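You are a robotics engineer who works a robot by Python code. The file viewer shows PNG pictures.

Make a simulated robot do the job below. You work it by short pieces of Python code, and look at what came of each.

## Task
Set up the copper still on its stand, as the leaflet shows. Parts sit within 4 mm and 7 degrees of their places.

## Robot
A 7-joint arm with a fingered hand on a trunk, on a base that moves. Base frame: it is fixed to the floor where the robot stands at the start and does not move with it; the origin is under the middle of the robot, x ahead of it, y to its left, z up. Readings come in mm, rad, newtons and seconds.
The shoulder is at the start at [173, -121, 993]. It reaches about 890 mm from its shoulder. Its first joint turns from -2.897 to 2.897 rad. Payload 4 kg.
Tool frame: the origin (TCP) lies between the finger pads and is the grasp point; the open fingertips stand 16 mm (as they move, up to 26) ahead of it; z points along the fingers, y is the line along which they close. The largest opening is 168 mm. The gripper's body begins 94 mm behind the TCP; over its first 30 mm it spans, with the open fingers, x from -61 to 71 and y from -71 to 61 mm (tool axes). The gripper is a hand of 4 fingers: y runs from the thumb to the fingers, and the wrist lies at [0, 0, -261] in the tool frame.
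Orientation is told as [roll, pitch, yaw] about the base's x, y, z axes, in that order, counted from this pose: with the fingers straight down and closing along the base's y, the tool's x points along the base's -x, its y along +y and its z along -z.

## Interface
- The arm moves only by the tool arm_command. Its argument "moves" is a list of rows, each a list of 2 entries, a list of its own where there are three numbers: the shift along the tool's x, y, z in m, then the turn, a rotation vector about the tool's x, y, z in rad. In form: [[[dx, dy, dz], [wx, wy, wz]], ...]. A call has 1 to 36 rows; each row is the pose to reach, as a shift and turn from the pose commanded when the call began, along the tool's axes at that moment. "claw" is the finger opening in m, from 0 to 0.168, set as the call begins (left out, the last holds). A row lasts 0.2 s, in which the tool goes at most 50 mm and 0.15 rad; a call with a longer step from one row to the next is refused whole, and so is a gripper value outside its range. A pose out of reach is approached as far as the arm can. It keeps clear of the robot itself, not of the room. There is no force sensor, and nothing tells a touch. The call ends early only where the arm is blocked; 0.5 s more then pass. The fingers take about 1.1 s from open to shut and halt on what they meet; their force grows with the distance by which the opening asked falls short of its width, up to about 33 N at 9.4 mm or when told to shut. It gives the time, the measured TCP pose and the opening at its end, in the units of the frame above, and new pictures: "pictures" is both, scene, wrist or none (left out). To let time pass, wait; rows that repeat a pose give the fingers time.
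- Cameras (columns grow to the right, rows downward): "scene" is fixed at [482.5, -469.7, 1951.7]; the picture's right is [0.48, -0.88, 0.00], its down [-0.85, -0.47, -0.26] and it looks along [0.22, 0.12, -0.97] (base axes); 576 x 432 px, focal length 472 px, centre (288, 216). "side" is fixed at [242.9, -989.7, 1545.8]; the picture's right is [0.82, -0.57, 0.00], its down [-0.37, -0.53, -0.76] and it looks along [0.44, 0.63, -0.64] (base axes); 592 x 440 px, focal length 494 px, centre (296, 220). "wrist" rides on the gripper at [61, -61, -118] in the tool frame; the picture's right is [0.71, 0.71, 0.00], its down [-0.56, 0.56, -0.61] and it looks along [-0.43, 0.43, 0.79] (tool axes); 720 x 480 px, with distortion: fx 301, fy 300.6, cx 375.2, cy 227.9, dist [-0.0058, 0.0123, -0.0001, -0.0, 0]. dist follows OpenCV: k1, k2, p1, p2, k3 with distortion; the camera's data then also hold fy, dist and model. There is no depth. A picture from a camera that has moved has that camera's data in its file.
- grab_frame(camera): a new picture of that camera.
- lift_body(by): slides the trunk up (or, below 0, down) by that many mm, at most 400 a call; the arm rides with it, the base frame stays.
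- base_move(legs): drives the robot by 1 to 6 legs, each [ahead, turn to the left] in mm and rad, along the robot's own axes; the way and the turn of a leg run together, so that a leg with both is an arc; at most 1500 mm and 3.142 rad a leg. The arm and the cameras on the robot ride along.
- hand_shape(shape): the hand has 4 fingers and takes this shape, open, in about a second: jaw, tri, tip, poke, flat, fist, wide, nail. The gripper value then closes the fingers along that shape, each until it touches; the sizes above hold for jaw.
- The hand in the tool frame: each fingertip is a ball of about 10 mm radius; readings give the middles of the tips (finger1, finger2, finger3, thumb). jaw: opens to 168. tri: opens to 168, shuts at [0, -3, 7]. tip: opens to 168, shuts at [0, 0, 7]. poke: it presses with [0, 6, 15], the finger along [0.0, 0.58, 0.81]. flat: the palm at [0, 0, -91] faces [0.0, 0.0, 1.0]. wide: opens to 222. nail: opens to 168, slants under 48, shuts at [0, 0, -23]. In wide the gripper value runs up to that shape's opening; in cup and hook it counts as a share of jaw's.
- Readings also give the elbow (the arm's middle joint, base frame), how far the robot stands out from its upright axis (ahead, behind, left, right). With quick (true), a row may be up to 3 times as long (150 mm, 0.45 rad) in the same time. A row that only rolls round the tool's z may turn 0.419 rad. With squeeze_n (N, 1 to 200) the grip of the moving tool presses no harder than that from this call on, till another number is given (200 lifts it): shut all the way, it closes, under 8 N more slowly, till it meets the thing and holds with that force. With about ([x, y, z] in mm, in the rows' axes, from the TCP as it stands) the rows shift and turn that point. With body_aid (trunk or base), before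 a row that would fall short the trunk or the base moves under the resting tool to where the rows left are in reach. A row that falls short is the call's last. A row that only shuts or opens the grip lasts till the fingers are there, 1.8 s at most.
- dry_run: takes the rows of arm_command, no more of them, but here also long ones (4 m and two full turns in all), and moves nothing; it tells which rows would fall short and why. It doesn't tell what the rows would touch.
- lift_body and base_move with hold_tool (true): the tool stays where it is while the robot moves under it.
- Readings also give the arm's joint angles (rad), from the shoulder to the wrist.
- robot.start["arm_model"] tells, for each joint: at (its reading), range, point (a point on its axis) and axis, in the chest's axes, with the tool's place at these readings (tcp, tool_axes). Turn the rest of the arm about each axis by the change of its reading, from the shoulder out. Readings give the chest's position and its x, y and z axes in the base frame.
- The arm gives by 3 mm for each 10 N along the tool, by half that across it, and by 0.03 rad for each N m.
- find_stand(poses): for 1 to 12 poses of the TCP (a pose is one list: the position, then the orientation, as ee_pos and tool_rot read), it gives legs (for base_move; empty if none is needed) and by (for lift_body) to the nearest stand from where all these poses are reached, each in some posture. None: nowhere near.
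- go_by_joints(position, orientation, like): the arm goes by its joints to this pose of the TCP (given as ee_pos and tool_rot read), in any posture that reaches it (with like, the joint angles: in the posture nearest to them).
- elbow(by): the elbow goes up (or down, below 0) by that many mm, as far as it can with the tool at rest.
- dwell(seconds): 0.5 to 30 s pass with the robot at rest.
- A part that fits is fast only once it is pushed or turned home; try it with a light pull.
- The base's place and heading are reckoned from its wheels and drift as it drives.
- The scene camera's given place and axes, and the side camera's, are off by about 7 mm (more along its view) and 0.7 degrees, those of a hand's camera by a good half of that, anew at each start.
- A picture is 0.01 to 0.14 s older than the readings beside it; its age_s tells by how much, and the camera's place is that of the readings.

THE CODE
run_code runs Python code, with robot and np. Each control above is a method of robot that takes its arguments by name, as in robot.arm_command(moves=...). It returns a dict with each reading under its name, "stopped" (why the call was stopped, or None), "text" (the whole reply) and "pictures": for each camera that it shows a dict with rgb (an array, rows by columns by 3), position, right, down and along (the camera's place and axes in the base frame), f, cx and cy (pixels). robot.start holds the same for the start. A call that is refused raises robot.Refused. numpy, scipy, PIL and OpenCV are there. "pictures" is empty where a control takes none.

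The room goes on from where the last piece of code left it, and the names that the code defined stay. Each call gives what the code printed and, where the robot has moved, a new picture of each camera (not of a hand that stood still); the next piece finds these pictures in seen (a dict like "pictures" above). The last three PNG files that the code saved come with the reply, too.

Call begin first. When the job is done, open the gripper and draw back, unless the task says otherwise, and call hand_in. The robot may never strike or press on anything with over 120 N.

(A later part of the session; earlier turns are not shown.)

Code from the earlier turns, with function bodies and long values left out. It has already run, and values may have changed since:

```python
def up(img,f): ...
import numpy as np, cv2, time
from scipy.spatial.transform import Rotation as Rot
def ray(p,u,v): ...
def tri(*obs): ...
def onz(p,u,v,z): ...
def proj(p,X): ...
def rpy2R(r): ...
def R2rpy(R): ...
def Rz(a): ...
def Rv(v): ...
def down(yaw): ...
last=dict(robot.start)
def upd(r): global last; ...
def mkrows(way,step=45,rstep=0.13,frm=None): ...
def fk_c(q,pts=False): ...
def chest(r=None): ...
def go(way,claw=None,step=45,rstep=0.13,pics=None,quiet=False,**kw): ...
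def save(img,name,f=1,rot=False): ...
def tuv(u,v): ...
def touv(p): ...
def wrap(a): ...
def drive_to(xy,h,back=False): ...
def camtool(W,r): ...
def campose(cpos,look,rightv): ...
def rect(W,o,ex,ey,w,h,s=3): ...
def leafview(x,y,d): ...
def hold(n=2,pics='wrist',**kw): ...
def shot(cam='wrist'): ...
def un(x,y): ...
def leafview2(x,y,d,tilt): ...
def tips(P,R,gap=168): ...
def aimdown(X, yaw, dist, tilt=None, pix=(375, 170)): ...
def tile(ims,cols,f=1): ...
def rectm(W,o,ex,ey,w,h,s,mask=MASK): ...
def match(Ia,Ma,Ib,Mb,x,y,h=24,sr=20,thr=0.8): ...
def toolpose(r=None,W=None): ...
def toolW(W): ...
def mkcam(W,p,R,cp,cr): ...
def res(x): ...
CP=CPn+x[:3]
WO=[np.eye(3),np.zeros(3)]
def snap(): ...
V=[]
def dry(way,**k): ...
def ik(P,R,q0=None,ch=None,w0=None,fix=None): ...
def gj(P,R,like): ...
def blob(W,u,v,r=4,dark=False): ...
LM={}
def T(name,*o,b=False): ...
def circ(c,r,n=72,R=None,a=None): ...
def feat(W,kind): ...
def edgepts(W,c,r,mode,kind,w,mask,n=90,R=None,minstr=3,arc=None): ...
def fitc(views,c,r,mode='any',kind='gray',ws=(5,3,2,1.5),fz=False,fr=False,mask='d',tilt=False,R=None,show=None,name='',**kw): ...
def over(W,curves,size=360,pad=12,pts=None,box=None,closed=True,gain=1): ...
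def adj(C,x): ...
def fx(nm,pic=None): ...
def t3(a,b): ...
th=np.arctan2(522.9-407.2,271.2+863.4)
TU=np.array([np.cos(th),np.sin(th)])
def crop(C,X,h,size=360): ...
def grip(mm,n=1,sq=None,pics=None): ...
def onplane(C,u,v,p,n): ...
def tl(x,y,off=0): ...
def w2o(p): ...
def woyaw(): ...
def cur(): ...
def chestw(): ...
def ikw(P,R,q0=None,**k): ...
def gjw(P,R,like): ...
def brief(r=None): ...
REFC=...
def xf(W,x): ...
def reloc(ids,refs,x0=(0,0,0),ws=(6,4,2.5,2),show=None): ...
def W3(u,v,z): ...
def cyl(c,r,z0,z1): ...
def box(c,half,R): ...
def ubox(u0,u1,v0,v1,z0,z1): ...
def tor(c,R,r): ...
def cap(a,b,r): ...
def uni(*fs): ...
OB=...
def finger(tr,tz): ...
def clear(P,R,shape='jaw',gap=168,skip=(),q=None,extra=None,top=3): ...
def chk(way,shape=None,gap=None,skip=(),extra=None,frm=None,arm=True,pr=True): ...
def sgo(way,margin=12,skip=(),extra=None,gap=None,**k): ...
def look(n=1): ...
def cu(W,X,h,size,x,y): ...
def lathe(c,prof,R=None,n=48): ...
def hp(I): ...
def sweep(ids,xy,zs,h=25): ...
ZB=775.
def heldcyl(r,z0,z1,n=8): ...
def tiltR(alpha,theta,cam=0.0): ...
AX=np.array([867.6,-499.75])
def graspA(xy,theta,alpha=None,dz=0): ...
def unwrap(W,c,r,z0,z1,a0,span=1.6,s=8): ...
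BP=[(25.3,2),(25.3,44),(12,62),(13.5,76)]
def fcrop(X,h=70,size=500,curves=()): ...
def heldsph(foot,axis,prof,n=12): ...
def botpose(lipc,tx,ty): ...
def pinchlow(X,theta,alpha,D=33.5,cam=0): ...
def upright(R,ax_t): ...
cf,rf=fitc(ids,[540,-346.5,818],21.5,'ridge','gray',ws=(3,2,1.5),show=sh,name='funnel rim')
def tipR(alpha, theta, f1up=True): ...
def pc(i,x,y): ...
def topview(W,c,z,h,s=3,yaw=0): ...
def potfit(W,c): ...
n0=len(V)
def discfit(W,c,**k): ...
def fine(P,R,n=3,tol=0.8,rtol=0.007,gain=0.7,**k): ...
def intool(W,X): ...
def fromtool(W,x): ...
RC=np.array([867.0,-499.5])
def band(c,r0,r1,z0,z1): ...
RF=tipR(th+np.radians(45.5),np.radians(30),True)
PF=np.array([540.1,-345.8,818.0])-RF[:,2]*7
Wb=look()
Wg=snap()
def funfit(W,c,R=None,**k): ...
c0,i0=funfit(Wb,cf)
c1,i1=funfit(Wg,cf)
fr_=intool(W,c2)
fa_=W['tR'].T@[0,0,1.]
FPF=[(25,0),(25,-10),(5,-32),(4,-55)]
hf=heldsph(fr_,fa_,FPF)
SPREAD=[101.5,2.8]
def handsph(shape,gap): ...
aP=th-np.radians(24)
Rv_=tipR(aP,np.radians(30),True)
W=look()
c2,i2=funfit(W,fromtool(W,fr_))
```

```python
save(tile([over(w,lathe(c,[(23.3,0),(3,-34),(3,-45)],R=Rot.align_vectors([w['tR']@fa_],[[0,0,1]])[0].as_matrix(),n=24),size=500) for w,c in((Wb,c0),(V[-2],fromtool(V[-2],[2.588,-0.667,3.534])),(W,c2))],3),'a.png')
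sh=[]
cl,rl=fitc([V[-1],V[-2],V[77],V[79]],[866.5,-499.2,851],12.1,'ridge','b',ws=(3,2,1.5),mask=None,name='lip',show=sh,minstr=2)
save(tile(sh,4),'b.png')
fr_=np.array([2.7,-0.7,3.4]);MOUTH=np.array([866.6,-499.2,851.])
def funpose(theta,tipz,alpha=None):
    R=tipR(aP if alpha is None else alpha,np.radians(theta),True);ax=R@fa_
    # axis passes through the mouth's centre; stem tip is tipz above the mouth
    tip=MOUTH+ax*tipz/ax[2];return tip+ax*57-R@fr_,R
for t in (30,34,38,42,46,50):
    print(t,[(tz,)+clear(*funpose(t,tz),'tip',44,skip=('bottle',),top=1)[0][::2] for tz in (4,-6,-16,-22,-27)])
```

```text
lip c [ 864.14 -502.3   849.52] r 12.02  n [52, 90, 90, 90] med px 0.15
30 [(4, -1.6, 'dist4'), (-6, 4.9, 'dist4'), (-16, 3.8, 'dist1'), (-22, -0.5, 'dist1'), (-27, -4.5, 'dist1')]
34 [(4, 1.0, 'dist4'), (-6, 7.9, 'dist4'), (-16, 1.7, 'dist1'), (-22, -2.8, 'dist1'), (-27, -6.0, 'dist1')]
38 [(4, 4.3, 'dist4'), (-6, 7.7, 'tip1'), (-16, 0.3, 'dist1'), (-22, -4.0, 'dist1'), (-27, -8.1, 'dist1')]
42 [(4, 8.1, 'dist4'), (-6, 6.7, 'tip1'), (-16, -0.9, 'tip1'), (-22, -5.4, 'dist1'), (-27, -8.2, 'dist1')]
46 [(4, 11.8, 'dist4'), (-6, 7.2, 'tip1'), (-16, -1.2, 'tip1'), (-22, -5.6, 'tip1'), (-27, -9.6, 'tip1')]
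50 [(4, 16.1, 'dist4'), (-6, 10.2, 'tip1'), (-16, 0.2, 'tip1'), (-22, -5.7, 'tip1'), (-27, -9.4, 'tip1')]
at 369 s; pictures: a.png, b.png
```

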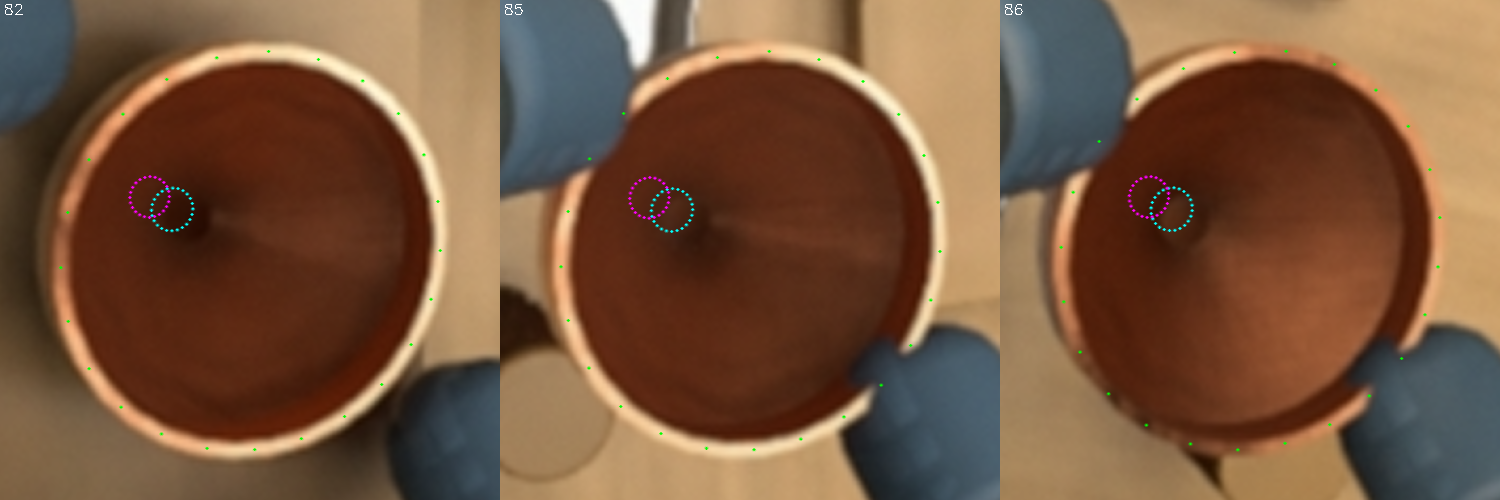

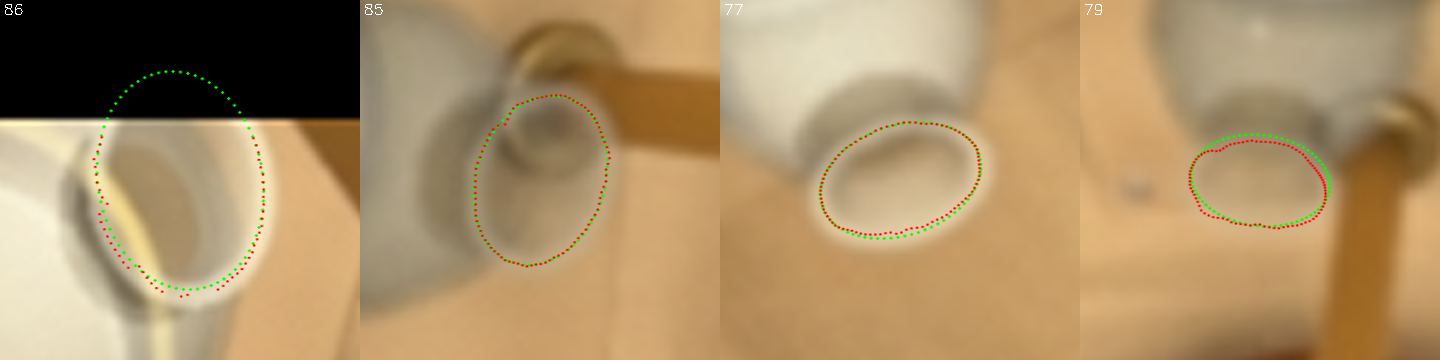

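```python
fP=np.array([np.cos(aP),np.sin(aP),0])
FPF=[(25,0),(25,-10),(9,-29),(9,-38),(4,-42),(4,-56)];hf=heldsph(fr_,fa_,FPF)
P1,R1=funpose(43,8)
ids=[]
sgo([(P1-fP*110+[0,0,25],R1,15)],extra=hf,rstep=0.08);ids.append(look()['id'])
sgo([(P1-fP*60+[0,0,4],R1,12)],extra=hf,margin=8);ids.append(look()['id'])
sh=[]
cl,rl=fitc(ids+[85],[865,-501,850.5],12.1,'ridge','b',ws=(3,2,1.5),mask=None,name='lip',show=sh,minstr=2,fz=False)
cs3,_=fitc(ids+[85],[866,-500,779.2],31.4,'ridge','gray',ws=(3,2,1.5),mask=None,name='seat',arc=('near',1.5),fz=True,fr=True)
save(tile(sh+[over(V[i],[circ([*RC,z],r) for z in (945,954.5) for r in (41.8,49.7)]) for i in ids+[85]],3),'a.png');print(last['fingertips'])
```

```text
clear [(43.0, 'ring', 'tip1'), (72.5, 'tray', 'tip3'), (88.7, 'column', 'tip3'), (90.6, 'pot', 'tip4')] ikerr 0.0
t 370.1 W [ 743.7 -460.   941. ] rpy [-0.007  0.748  2.819] gap 44.0 q [0.546, -1.042, 0.499, 1.944, 0.564, 0.143, 2.224] chestz 1106.8 stop None
clear [(18.7, 'ring', 'held'), (46.1, 'bottle', 'held'), (51.6, 'tray', 'tip3'), (64.2, 'pot', 'dist4')] ikerr 0.0
t 371.9 W [ 791.4 -474.7  919.1] rpy [0.005 0.752 2.828] gap 44.0 q [0.527, -0.916, 0.651, 1.772, 0.511, 0.12, 2.136] chestz 1106.8 stop None
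lip c [ 863.05 -502.14  850.72] r 12.04  n [90, 90, 90] med px 0.20
seat c [ 865.56 -501.67  779.2 ] r 31.40  n [35, 21, 32] med px 0.37
[[101.5, -0.4, 2.8], [0.2, 28.7, 5.0], [-101.7, 0.6, 2.3], [-0.5, -32.0, 7.5]]
at 372 s; pictures: scene, wrist, side, a.png
```

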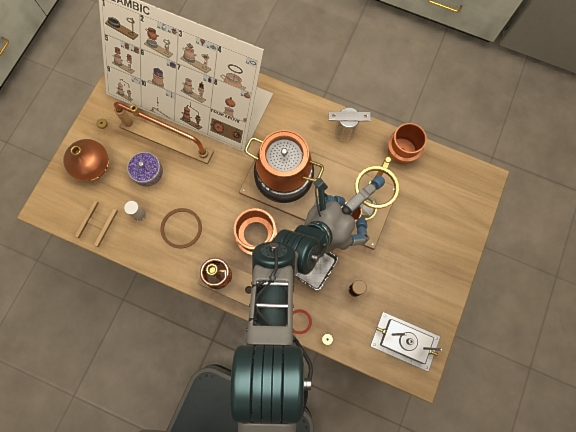

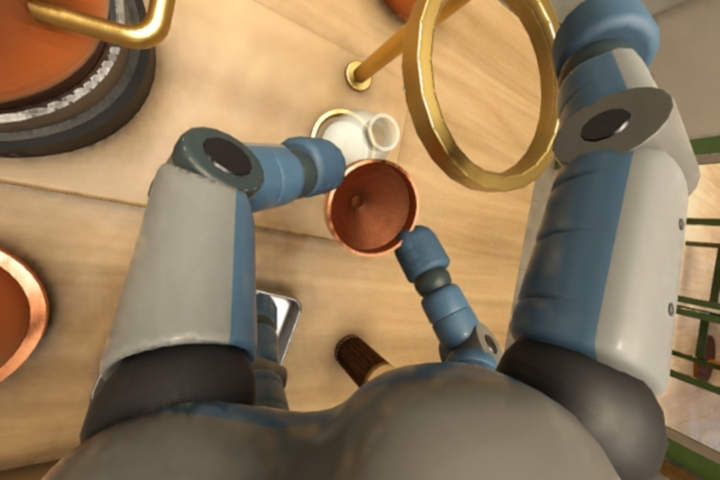

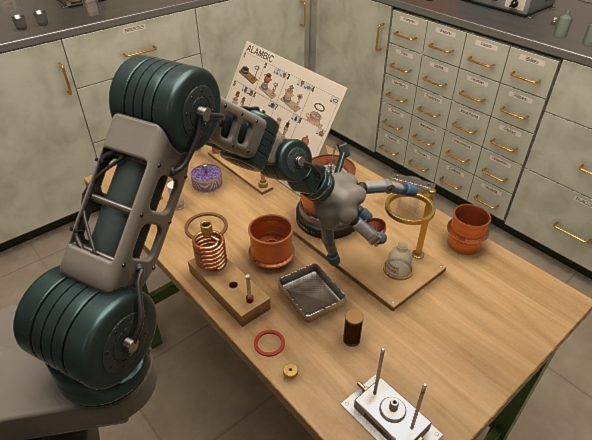

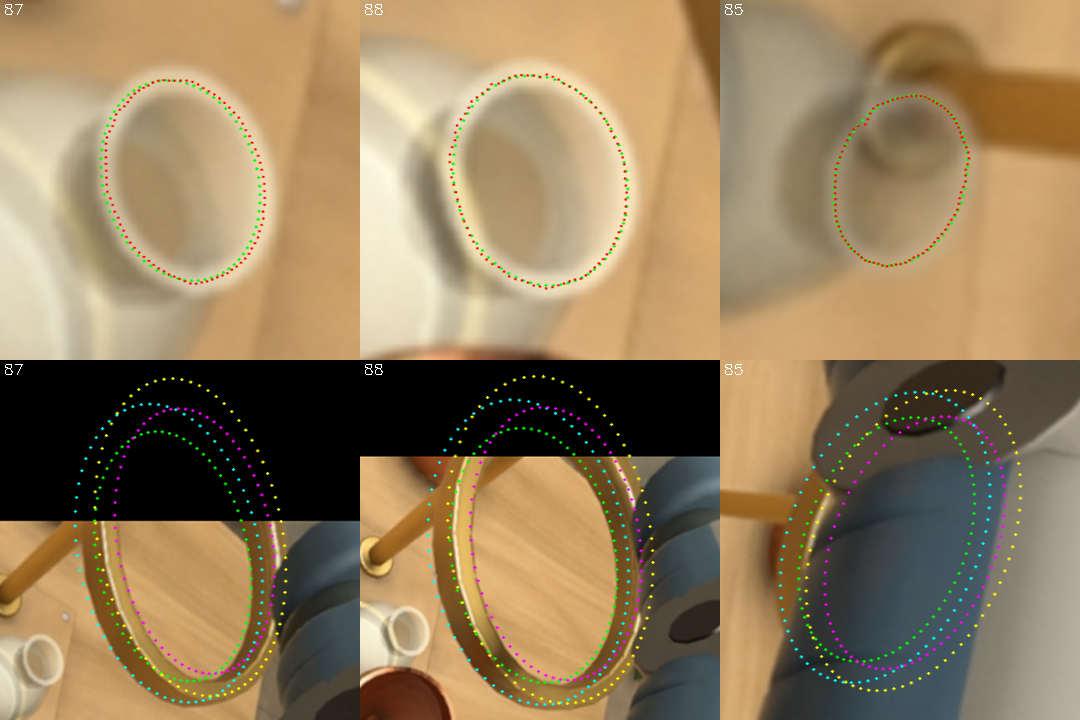

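```python
sft=np.array([1.2,2.1,0]);WO[1]=WO[1]+sft
for i in range(78,len(V)): V[i]['position']=V[i]['position']+sft;V[i]['tp']=V[i]['tp']+sft
MOUTH=np.array([864.3,-500.0,851.])
OB['bottle']=uni(cyl(MOUTH,25.3,ZB,ZB+46),cyl(MOUTH,19,ZB,ZB+55),band(MOUTH[:2],10.5,13.6,ZB,851))
P1,R1=funpose(43,6)
sgo([(P1-fP*25+[0,0,0.5],R1,8),(P1,R1,6)],extra=hf,margin=4);fine(P1,R1)
W=look();c2,i2=funfit(W,fromtool(W,fr_),R=Rot.align_vectors([W['tR']@fa_],[[0,0,1]])[0].as_matrix());print(intool(W,c2),last['fingertips'])
def funcurves(W): return lathe(fromtool(W,fr_),[(25,0),(9,-38),(4,-56)],R=Rot.align_vectors([W['tR']@fa_],[[0,0,1]])[0].as_matrix(),n=24)+[circ(MOUTH,12,24)]
save(tile([over(W,funcurves(W),size=600,pad=30)]+fcrop(MOUTH+[0,0,20],30,600,funcurves(W))[:1],2),'a.png')
```

```text
clear [(4.7, 'bottle', 'held'), (7.5, 'ring', 'dist4'), (51.4, 'tray', 'tip3'), (57.5, 'board', 'tip3')] ikerr 0.0
t 374.7 W [ 846.4 -494.6  912.9] rpy [0.004 0.753 2.826] gap 44.1 q [0.497, -0.768, 0.778, 1.548, 0.447, 0.166, 2.016] chestz 1106.8 stop None
fine err [-0.3  0.2 -0.3] [-3. -1. -0.] gap 44.1 n 0
funnel c [ 850.68 -496.04  912.19] r 23.30  n [37] med px 0.14
[ 2.515 -0.286  3.398] [[101.5, -0.4, 2.8], [-0.4, 30.1, 6.4], [-101.7, 0.6, 2.3], [0.2, -31.1, 6.2]]
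at 375 s; pictures: scene, wrist, side, a.png
```

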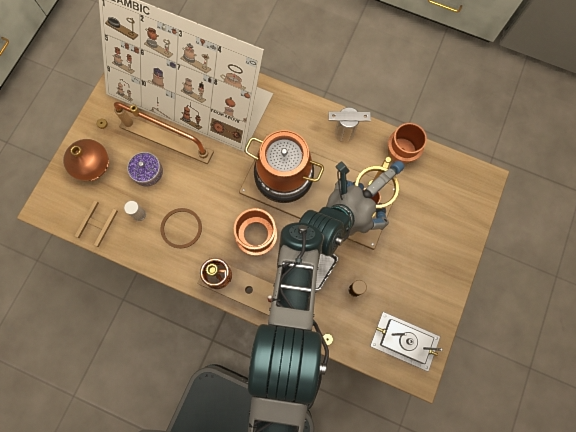

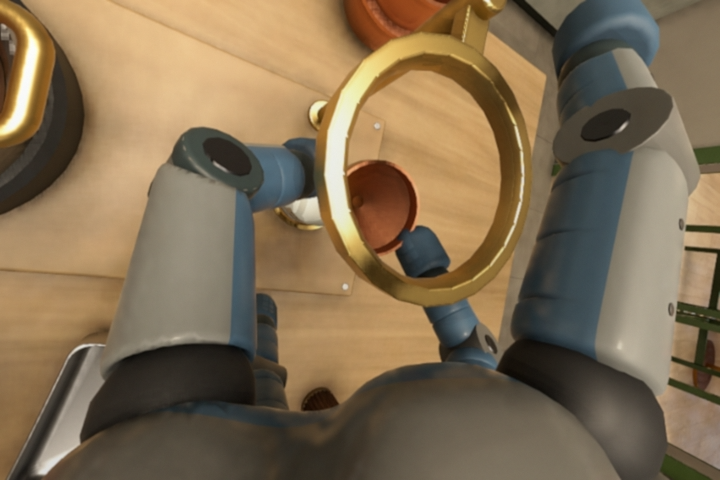

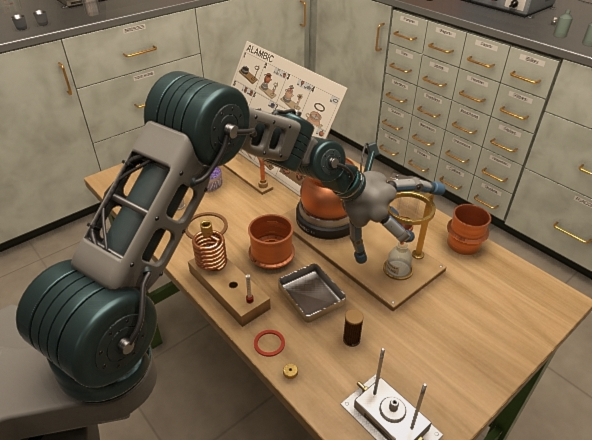

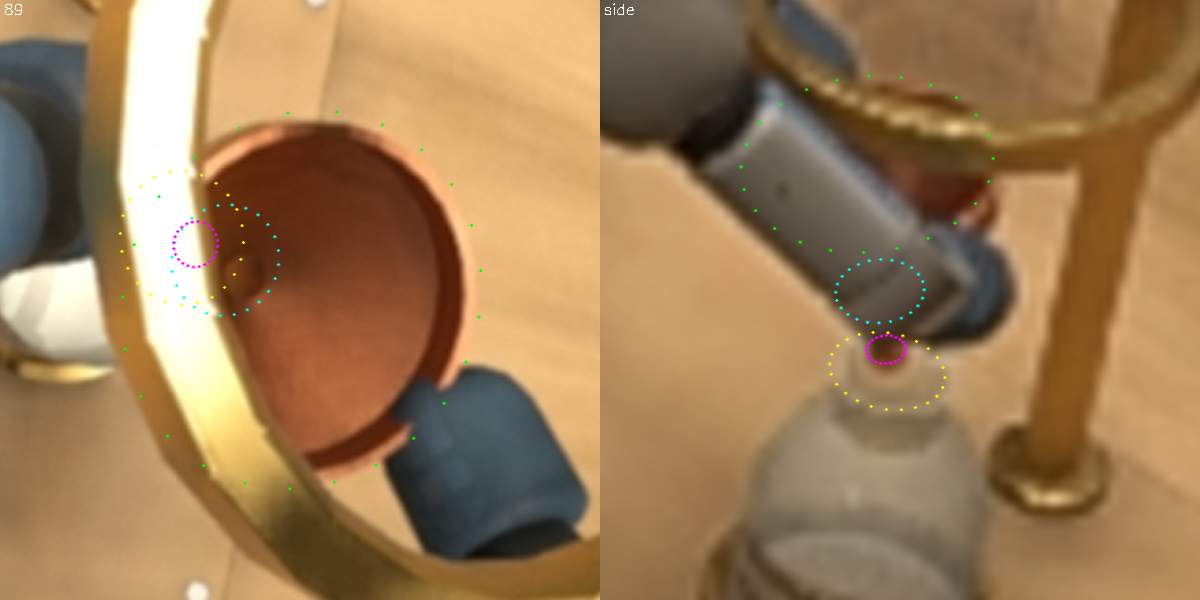

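```python
way=[(*funpose(39,-3),3),(*funpose(34,-9),3),(*funpose(31,-13.5),3)]
sgo(way,extra=hf,margin=1.0,rstep=0.03);fine(*funpose(31,-13.5),n=1,tol=1.2)
W=look();print(last['fingertips'])
ims=fcrop(MOUTH+[0,0,30],40,600,funcurves(W))[:1]
grip(42,3);print(last['finger_gap'],last['fingertips'])
W=snap();c2,i2=funfit(W,fromtool(W,fr_));print(intool(W,c2))
save(tile(ims+[over(W,funcurves(W),size=600,pad=30)],2),'a.png')
```

```text
clear [(3.8, 'ring', 'dist1'), (4.4, 'bottle', 'held'), (54.7, 'board', 'tip3'), (60.6, 'pot', 'prox4')] ikerr 0.0
t 377.0 W [ 859.6 -498.6  896.1] rpy [-0.003  0.538  2.821] gap 44.1 q [0.426, -0.581, 0.881, 1.274, 0.311, 0.496, 1.911] chestz 1106.8 stop None
fine err [-0.   0.5  0. ] [ 3.  2. -2.] gap 44.1 n 0
[[101.5, -0.4, 2.8], [-0.4, 30.1, 6.4], [-101.7, 0.6, 2.3], [0.2, -31.1, 6.2]]
44.1 [[101.5, -0.4, 2.8], [-0.4, 30.1, 6.4], [-101.7, 0.6, 2.3], [0.2, -31.1, 6.2]]
funnel c [ 863.69 -500.14  894.16] r 23.30  n [36] med px 0.18
[ 2.455 -0.005  3.872]
at 378 s; pictures: scene, wrist, side, a.png
```

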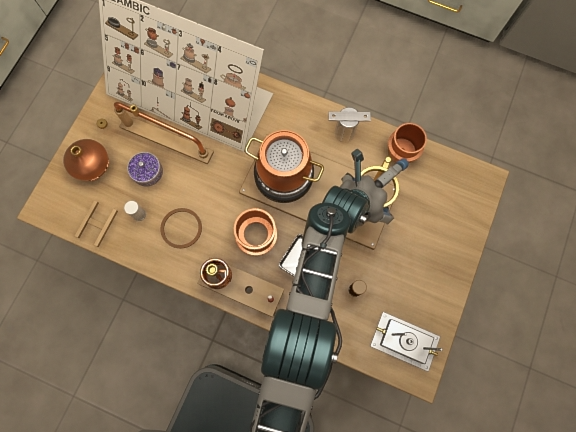

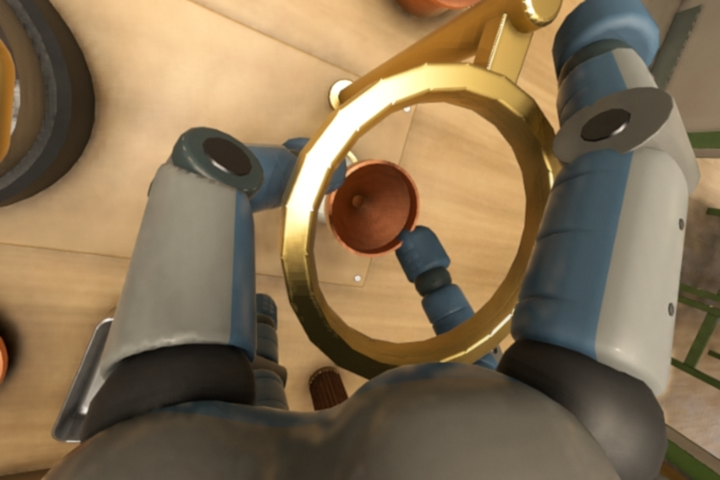

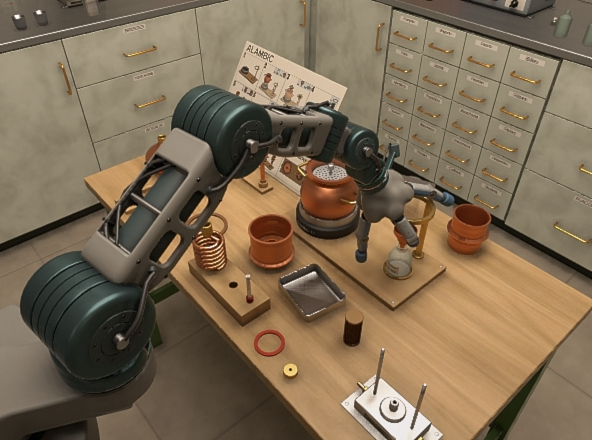

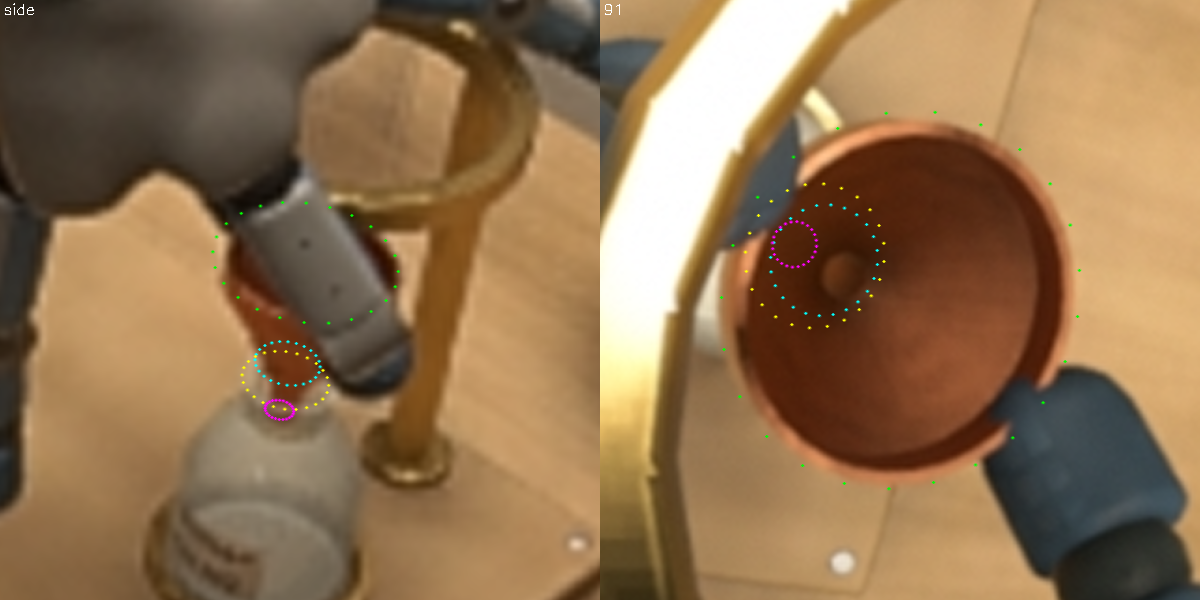

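```python
grip(46.5,4);print(last['finger_gap'],last['fingertips'])
W=snap();c2,i2=funfit(W,fromtool(W,fr_));print(intool(W,c2))
save(tile(fcrop(MOUTH+[0,0,30],40,600,funcurves(W))[:1]+[over(W,funcurves(W),size=600,pad=30)],2),'a.png')
```

```text
46.1 [[117.4, -0.2, -6.6], [-0.3, 32.8, 5.8], [-118.0, -0.5, -8.3], [0.1, -32.0, 7.3]]
funnel c [ 863.87 -498.21  891.35] r 23.30  n [15] med px 0.14
[ 0.614 -1.523  6.327]
at 379 s; pictures: scene, wrist, side, a.png
```

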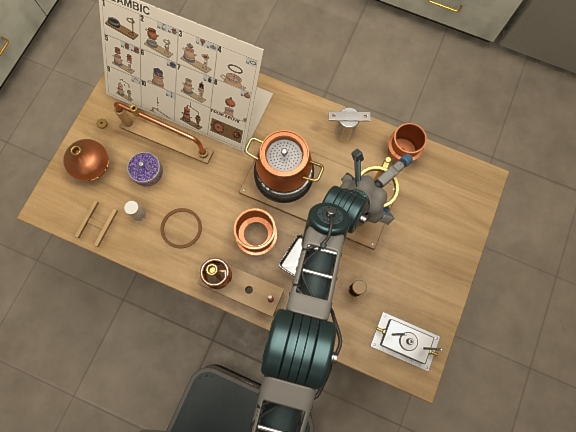

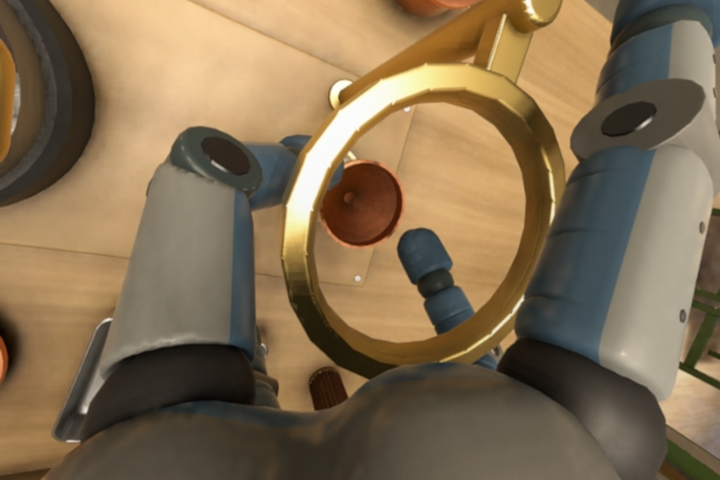

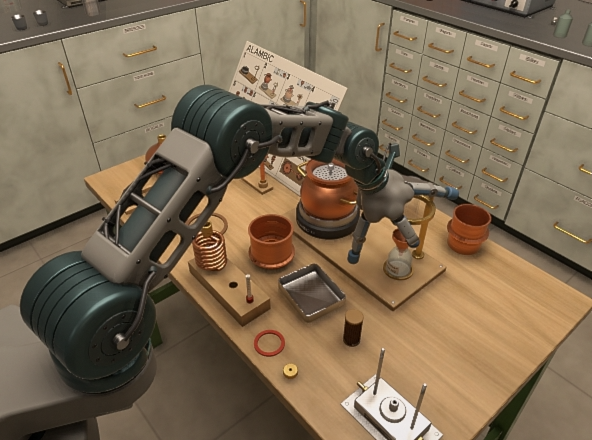

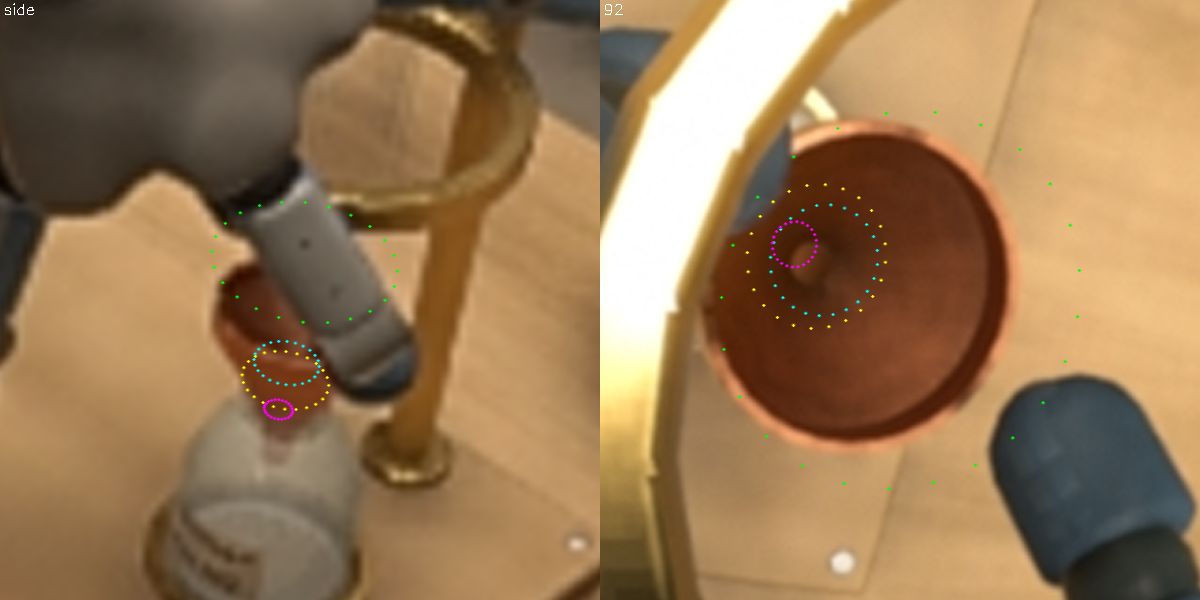

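```python
sh=[];c3,_=fitc([W],[862.5,-500,880],23.3,'ridge','gray',ws=(4,3,2,1.5),mask=None,fr=True,name='funnel',show=sh)
SPREAD=[117.6,-7.2]
OB['funnel']=cyl(c3,25,851,c3[2]+0.5)
P,R=cur();pin=P+R[:,2]*7
def pp_(X,t): R=tipR(aP,np.radians(t),True);return X-R[:,2]*7,R
way=[(*pp_(pin+[0,0,7],35),3),(*pp_(pin+[0,0,9]-fP*15,42),5),(*pp_(pin+[0,0,9]-fP*60,45),10),(*pp_(pin+[0,0,25]-fP*130,45),15)]
chk(way,skip=('funnel',));chk(way[1:],frm=way[0][:2])
save(sh[0],'a.png')
```

```text
funnel c [ 864.84 -496.14  888.09] r 23.30  n [33] med px 0.13
clear [(8.3, 'ring', 'dist4'), (29.7, 'tray', 'tip3'), (40.4, 'bottle', 'tip2'), (49.1, 'board', 'tip3')] ikerr 0.0
clear [(1.4, 'funnel', 'tip4'), (11.9, 'ring', 'dist4'), (29.7, 'tray', 'tip3'), (41.8, 'bottle', 'tip2')] ikerr 0.0
at 379 s; pictures: a.png
```

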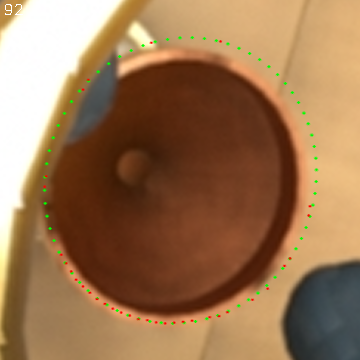

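```python
OB['funnel']=cyl([863,-500],26,851,881)
sgo(way,margin=3,rstep=0.04)
ids=[W['id'],look()['id']]
upd(robot.hand_shape(shape='jaw'));SPREAD=[124,-12.5]
Ra=tiltR(th+0.35,np.radians(72));Pa=np.array([*AX,890])-Ra[:,2]*150
sgo([(Pa,Ra,20)],rstep=0.1);ids.append(look()['id'])
X0=np.array([864,-500,850.])
save(tile([crop(V[i],X0,h,500) for i,h in zip(ids[1:],(60,60))]+fcrop(X0,35),2),'a.png');print(ids)
```

```text
clear [(7.8, 'funnel', 'tip2'), (8.3, 'ring', 'dist4'), (29.7, 'tray', 'tip3'), (40.4, 'bottle', 'tip2')] ikerr 0.0
t 383.4 W [ 735.8 -458.   920. ] rpy [0.002 0.784 2.826] gap 46.1 q [0.548, -1.082, 0.548, 2.009, 0.604, 0.04, 2.306] chestz 1107.2 stop None
clear [(21.9, 'ring', 'tip1'), (41.9, 'press', 'knuckle'), (53.6, 'tray', 'tip3'), (53.7, 'jar1', 'dist3')] ikerr 0.0
t 386.9 W [ 737.8 -561.   936.5] rpy [-1.137  0.738  2.327] gap 166.5 q [1.335, -1.051, 0.873, 1.885, -0.794, -0.621, 1.585] chestz 1107.2 stop None
[92, 93, 94]
at 387 s; pictures: scene, wrist, side, a.png
```

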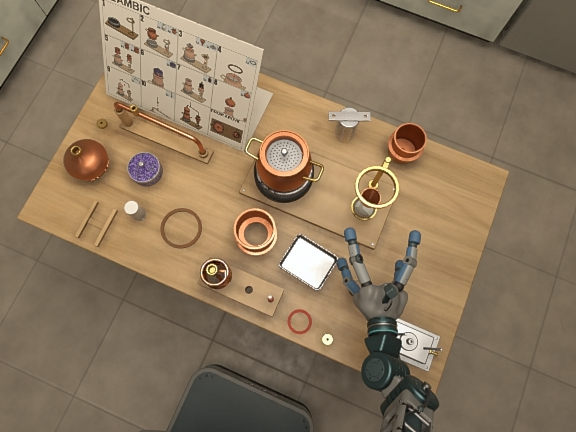

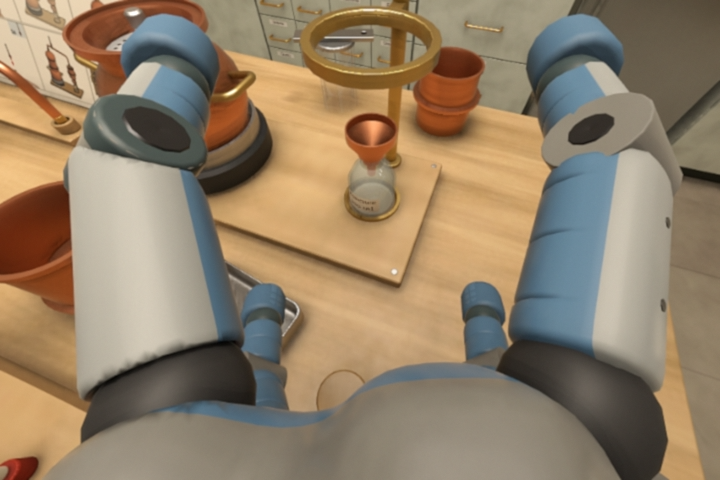

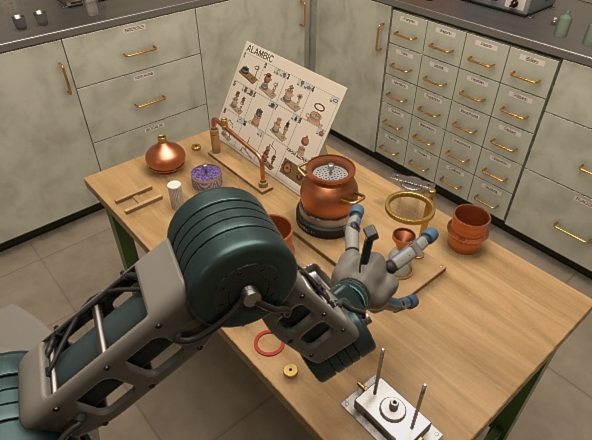

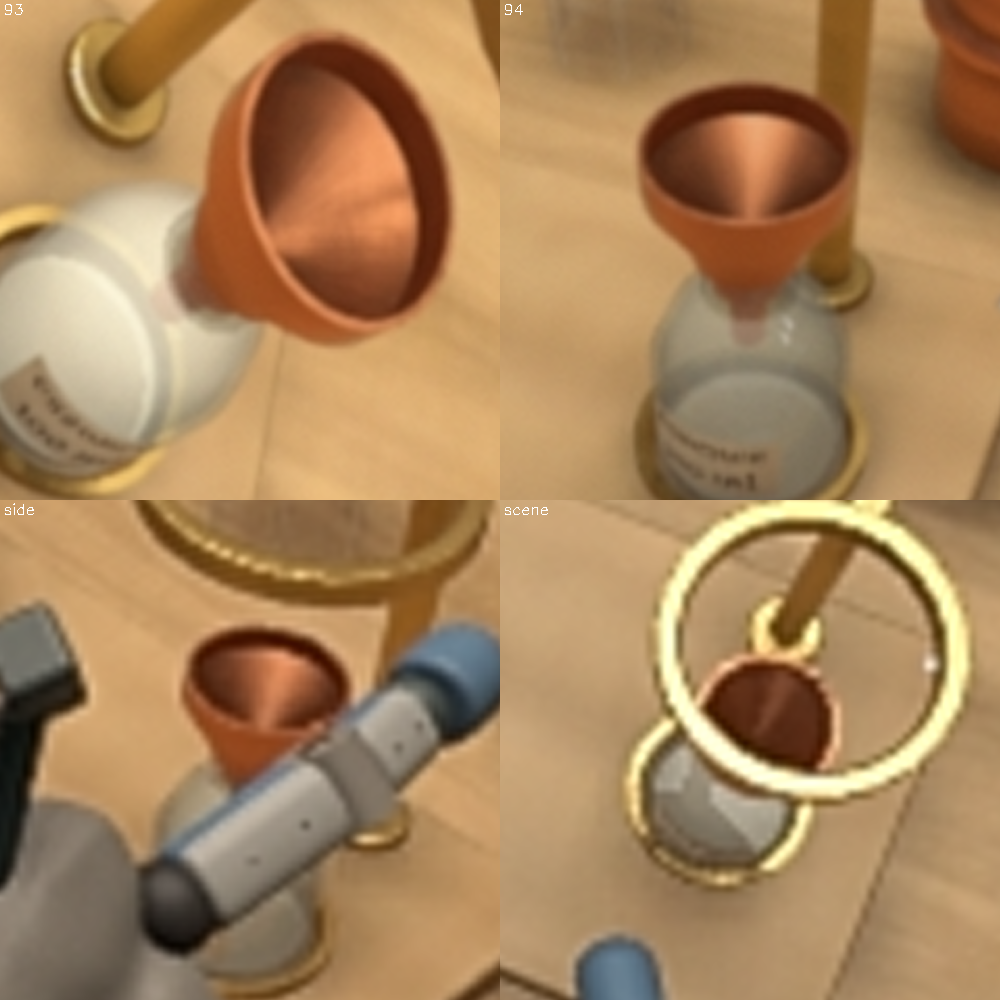

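```python
rim,e=tri((V[93],*cu(V[93],X0,60,500,346,182)),(V[94],*cu(V[94],X0,60,500,248,152)));print(rim,e)
sh=[]
cF,rF=fitc([92,93,94],rim,22.5,'up','gray',ws=(3,2,1.5),mask=None,name='funnel inner',show=sh,tilt=True,minstr=6)
cs3,_=fitc([93,94],[866.9,-499.6,779.2],31.4,'ridge','gray',ws=(3,2,1.5),mask=None,name='seat',arc=('near',1.7),fz=True,fr=True,show=sh)
cr3,_=fitc([92,94],[*RC,945],41.8,'dn','b',ws=(3,2,1.5),mask=None,name='ring inner bottom',arc=('far',1.4),fz=True,show=sh)
sh+=[over(V[i],lathe([*MOUTH[:2],ZB],BP[:2])+[circ(cs3,31.4)]) for i in (93,94)]
save(tile(sh,3),'a.png')
```

```text
[ 864.674 -499.317  877.243] [0.0, 0.0]
funnel inner c [ 863.13 -499.2   879.51] r 22.32 tilt deg [1.  0.3] n [83, 86, 88] med px 0.20
seat c [ 866.77 -499.17  779.2 ] r 31.40  n [37, 23] med px 0.24
ring inner bottom c [ 865.47 -498.68  945.  ] r 40.96  n [39, 33] med px 0.22
at 387 s; pictures: a.png
```

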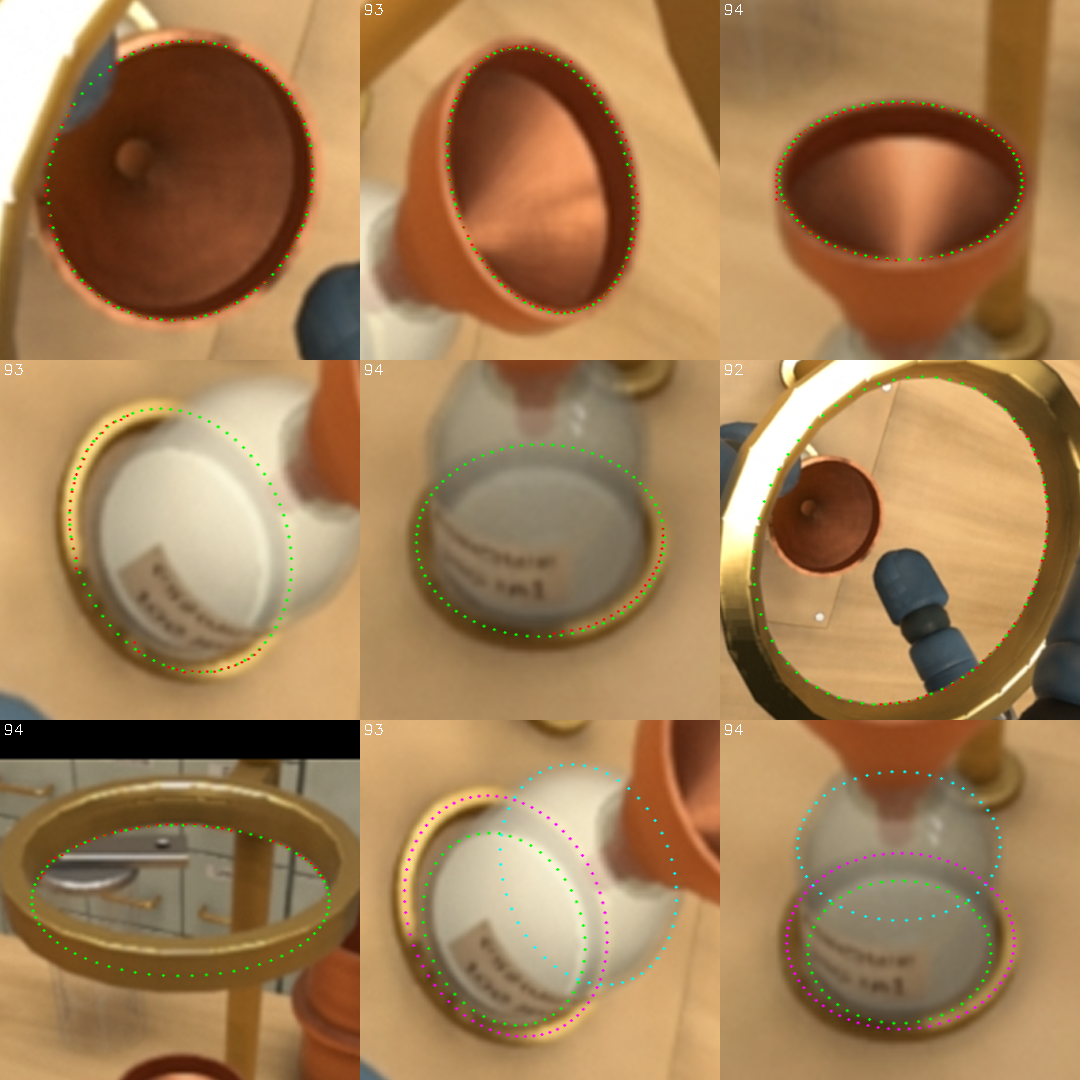

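```python
P,R=cur()
def above(xy,zc,alpha):
    R=tiltR(alpha,np.radians(38));return np.array([*xy,zc])-R@CP,R
Pa,Ra=above(RC,1170,th)
sgo([(P-np.array([*TU,0])*15+[0,0,110],R,30),(Pa,Ra,25)],rstep=0.1)
def axial(W,show):
    a,_=fitc([W],[*RC,954.5],41.8,'any',ws=(3,2,1.5),fz=True,name='ring in')
    b,_=fitc([W],[863.5,-499.5,879.5],22.3,'up','gray',ws=(4,2,1.5),fz=True,name='funnel',minstr=6)
    c,_=fitc([W],[*RC,779.2],31.4,'ridge','gray',ws=(2,1.5),fz=True,name='seat')
    show.append(over(W,[circ(a,41.8),circ(b,22.3),circ(c,31.4)],size=700));print('funnel-ring',touv(b)-touv(a))
sh=[];axial(look(),sh);save(sh[0],'a.png')
```

```text
clear [(27.6, 'ring', 'tip3'), (44.3, 'press', 'knuckle'), (60.6, 'jar1', 'dist3'), (84.5, 'tray', 'tip3')] ikerr 0.0
t 390.7 W [ 872.  -500.2 1025.6] rpy [-0.512  0.449  2.341] gap 166.5 q [0.609, -0.654, 0.649, 1.272, 0.014, 0.553, 2.37] chestz 1107.7 stop None
ring in c [ 865.08 -499.39  954.5 ] r 42.31  n [90] med px 0.11
funnel c [ 862.82 -500.12  879.5 ] r 21.93  n [90] med px 0.04
seat c [ 864.68 -499.33  779.2 ] r 31.89  n [62] med px 0.22
funnel-ring [-2.319 -0.49 ]
at 391 s; pictures: scene, wrist, side, a.png
```

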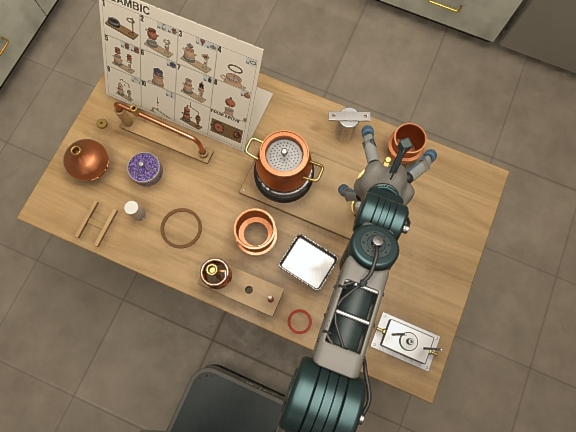

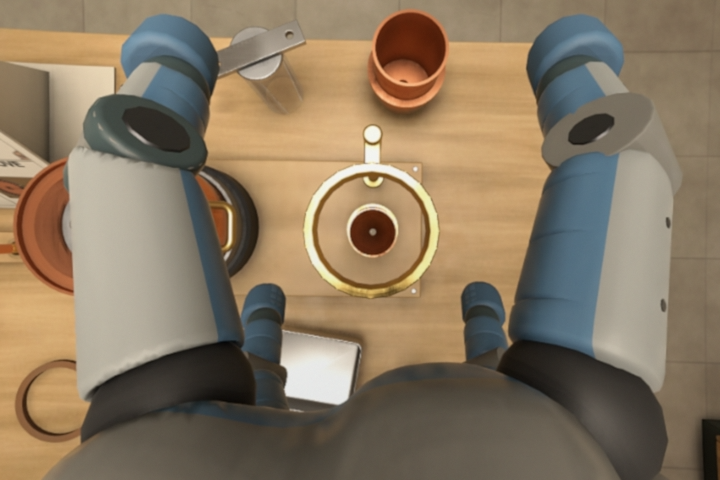

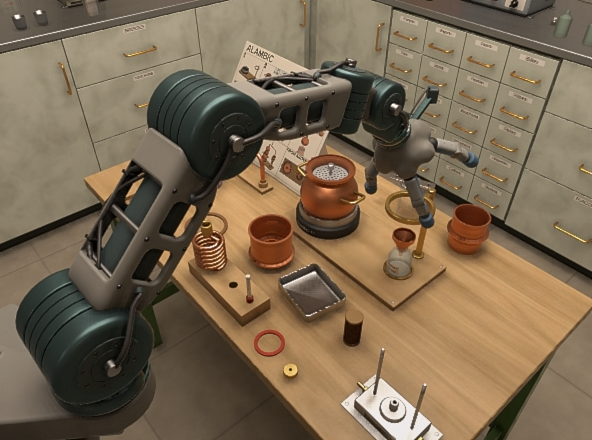

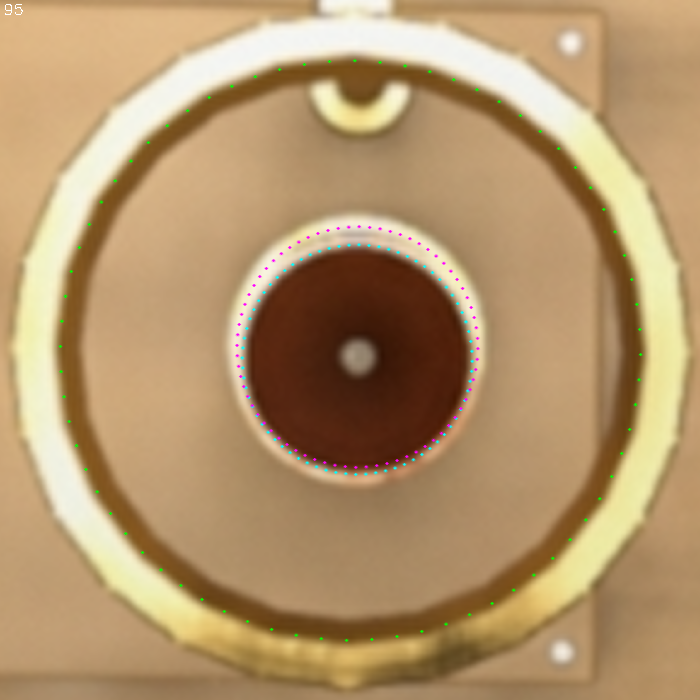

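```python
OB['funnel']=cyl([864.7,-500.2],25,851,881);REFC['ring']=(np.array([*RC,954.5]),42.3,'any','gray')
sgo([(W3(230,-760,1100),down(-3.0)),(W3(70,-700,1100),down(-1.6))])
upd(robot.base_move(legs=[[230,0]]));brief()
ids=[]
sgo([(W3(290,-660,1090),down(-0.7))]);ids.append(look()['id'])
sgo([(W3(230,-480,1040),down(-2.6))]);ids.append(look()['id'])
reloc(ids,['pot','column','ring','coil']);print(touv(chestw()[0]))
n0=len(V)
sgo([(W3(190,-400,960),down(-3.7))]);look()
sgo([(W3(185,-385,880),down(-3.85))]);look()
X0=LM['gasket'];print(n0)
save(tile([crop(V[i],X0,h,700) for i,h in ((n0,70),(n0+1,95))],2),'a.png')
```

```text
clear [(33.7, 'ring', 'tip2'), (104.5, 'pot', 'tip3'), (107.7, 'funnel', 'tip2'), (139.6, 'bottle', 'tip2')] ikerr 1.2
Traceback (most recent call last):
  File "code100", line 3, in <module>
    sgo([(W3(230,-760,1100),down(-3.0)),(W3(70,-700,1100),down(-1.6))])
    ~~~^^^^^^^^^^^^^^^^^^^^^^^^^^^^^^^^^^^^^^^^^^^^^^^^^^^^^^^^^^^^^^^^
  File "code34", line 85, in sgo
    assert 'every row' in t,t
           ^^^^^^^^^^^^^^^^
AssertionError: would fall short: row 9 (row 9: the arm can't take that pose from this posture; short by 18.0 mm and 0.105 rad; another posture of the arm reaches the last pose; with body_aid the robot looks for a place from which the rows are in reach)
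fingertips at the last pose, as now bent (base frame): [[532.0, -330.0, 1095.0], [624.0, -425.0, 1094.0], [528.0, -516.0, 1095.0], [437.0, -421.0, 1095.0]]
at 391 s; pictures: scene, wrist, side
```

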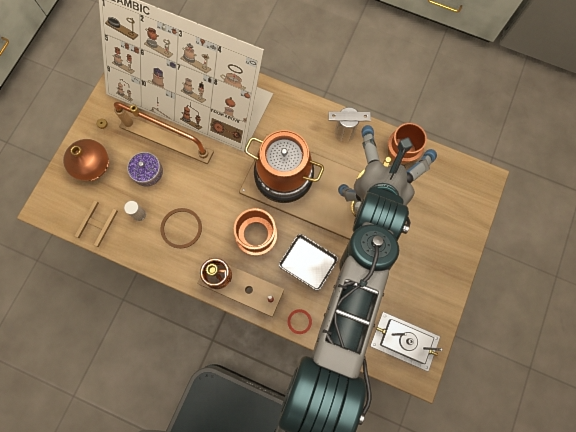

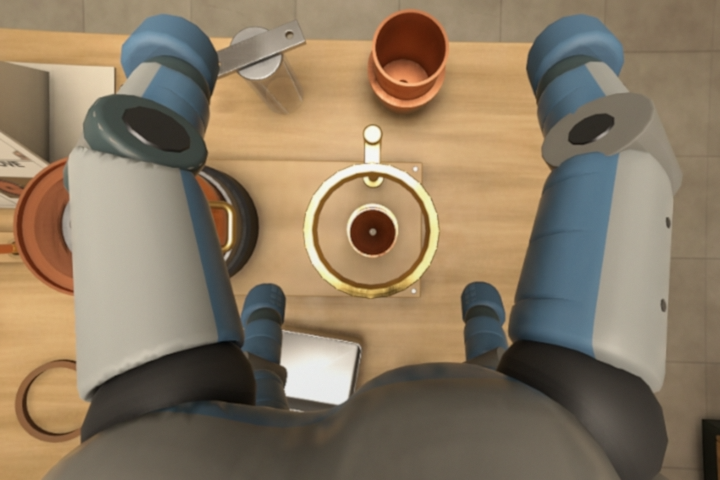

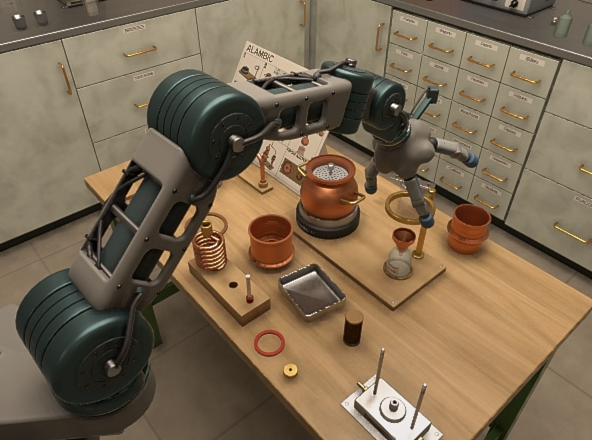

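```python
P,R=cur()
sgo([(W3(260,-790,1070),R),(W3(110,-740,1090),down(-3.3)),(W3(70,-700,1100),down(-1.6))])
upd(robot.base_move(legs=[[230,0]]));brief()
ids=[]
sgo([(W3(290,-660,1090),down(-0.7))]);ids.append(look()['id'])
sgo([(W3(230,-480,1040),down(-2.6))]);ids.append(look()['id'])
reloc(ids,['pot','column','ring','coil']);print(touv(chestw()[0]))
n0=len(V)
sgo([(W3(190,-400,960),down(-3.5))]);look()
sgo([(W3(185,-385,880),down(-3.65))]);look()
X0=LM['gasket'];print(n0)
save(tile([crop(V[i],X0,h,700) for i,h in ((n0,70),(n0+1,95))],2),'a.png')
```

```text
clear [(31.9, 'ring', 'tip2'), (102.1, 'pot', 'tip3'), (105.3, 'funnel', 'tip2'), (137.2, 'bottle', 'tip2')] ikerr 0.0
t 396.2 W [ 548.8 -416.6 1101.2] rpy [-0.003 -0.003 -1.603] gap 166.5 q [0.703, -1.131, 0.12, 1.58, 0.007, 1.445, 0.536] chestz 1107.3 stop None
t 398.1 W [ 776.2 -396.6 1101.1] rpy [-0.003 -0.004 -1.604] gap 166.5 q [0.703, -1.131, 0.12, 1.581, 0.005, 1.445, 0.541] chestz 1107.0 stop None
clear [(123.5, 'ring', 'tip3'), (137.4, 'pot', 'tip2'), (201.1, 'funnel', 'tip3'), (203.7, 'press', 'arm2')] ikerr 0.0
t 400.7 W [ 762.1 -355.2 1092.9] rpy [-0.004 -0.002 -0.701] gap 166.5 q [0.667, -1.21, 0.14, 1.587, 0.019, 1.417, -0.262] chestz 1107.3 stop None
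clear [(104.6, 'pot', 'tip2'), (127.3, 'ring', 'tip3'), (132.8, 'coil', 'tip3'), (177.3, 'column', 'tip2')] ikerr 0.0
t 404.6 W [ 685.7 -184.4 1039.6] rpy [-0.006  0.002 -2.599] gap 166.5 q [0.314, -1.264, 0.232, 1.649, -0.012, 1.255, 2.075] chestz 1106.7 stop None
reloc [-3.134 -2.078  1.409] med 0.19519883236543434 [(96, 'pot', 80), (96, 'column', 38), (96, 'ring', 36), (96, 'coil', 0), (97, 'pot', 4), (97, 'column', 90), (97, 'ring', 0), (97, 'coil', 90)]
[-214.785 -735.874]
clear [(88.1, 'coil', 'tip2'), (102.7, 'pot', 'tip1'), (115.1, 'column', 'tip2'), (124.5, 'pipe', 'tip1')] ikerr 0.0
t 407.2 W [ 636.1 -107.6  960.5] rpy [0.007 0.004 2.785] gap 166.5 q [-0.372, -0.625, 0.187, 2.007, 0.007, 0.953, 3.005] chestz 1108.4 stop None
clear [(46.0, 'jar2', 'tip3'), (58.6, 'coil', 'tip2'), (66.8, 'basket', 'tip4'), (86.7, 'rack', 'tip2')] ikerr 0.0
t 408.3 W [629.6 -94.  880.3] rpy [-0.004 -0.003  2.629] gap 166.5 q [-0.75, -0.099, 0.326, 2.157, -0.003, 0.654, 3.021] chestz 1108.7 stop None
98
at 409 s; pictures: scene, wrist, side, a.png
```

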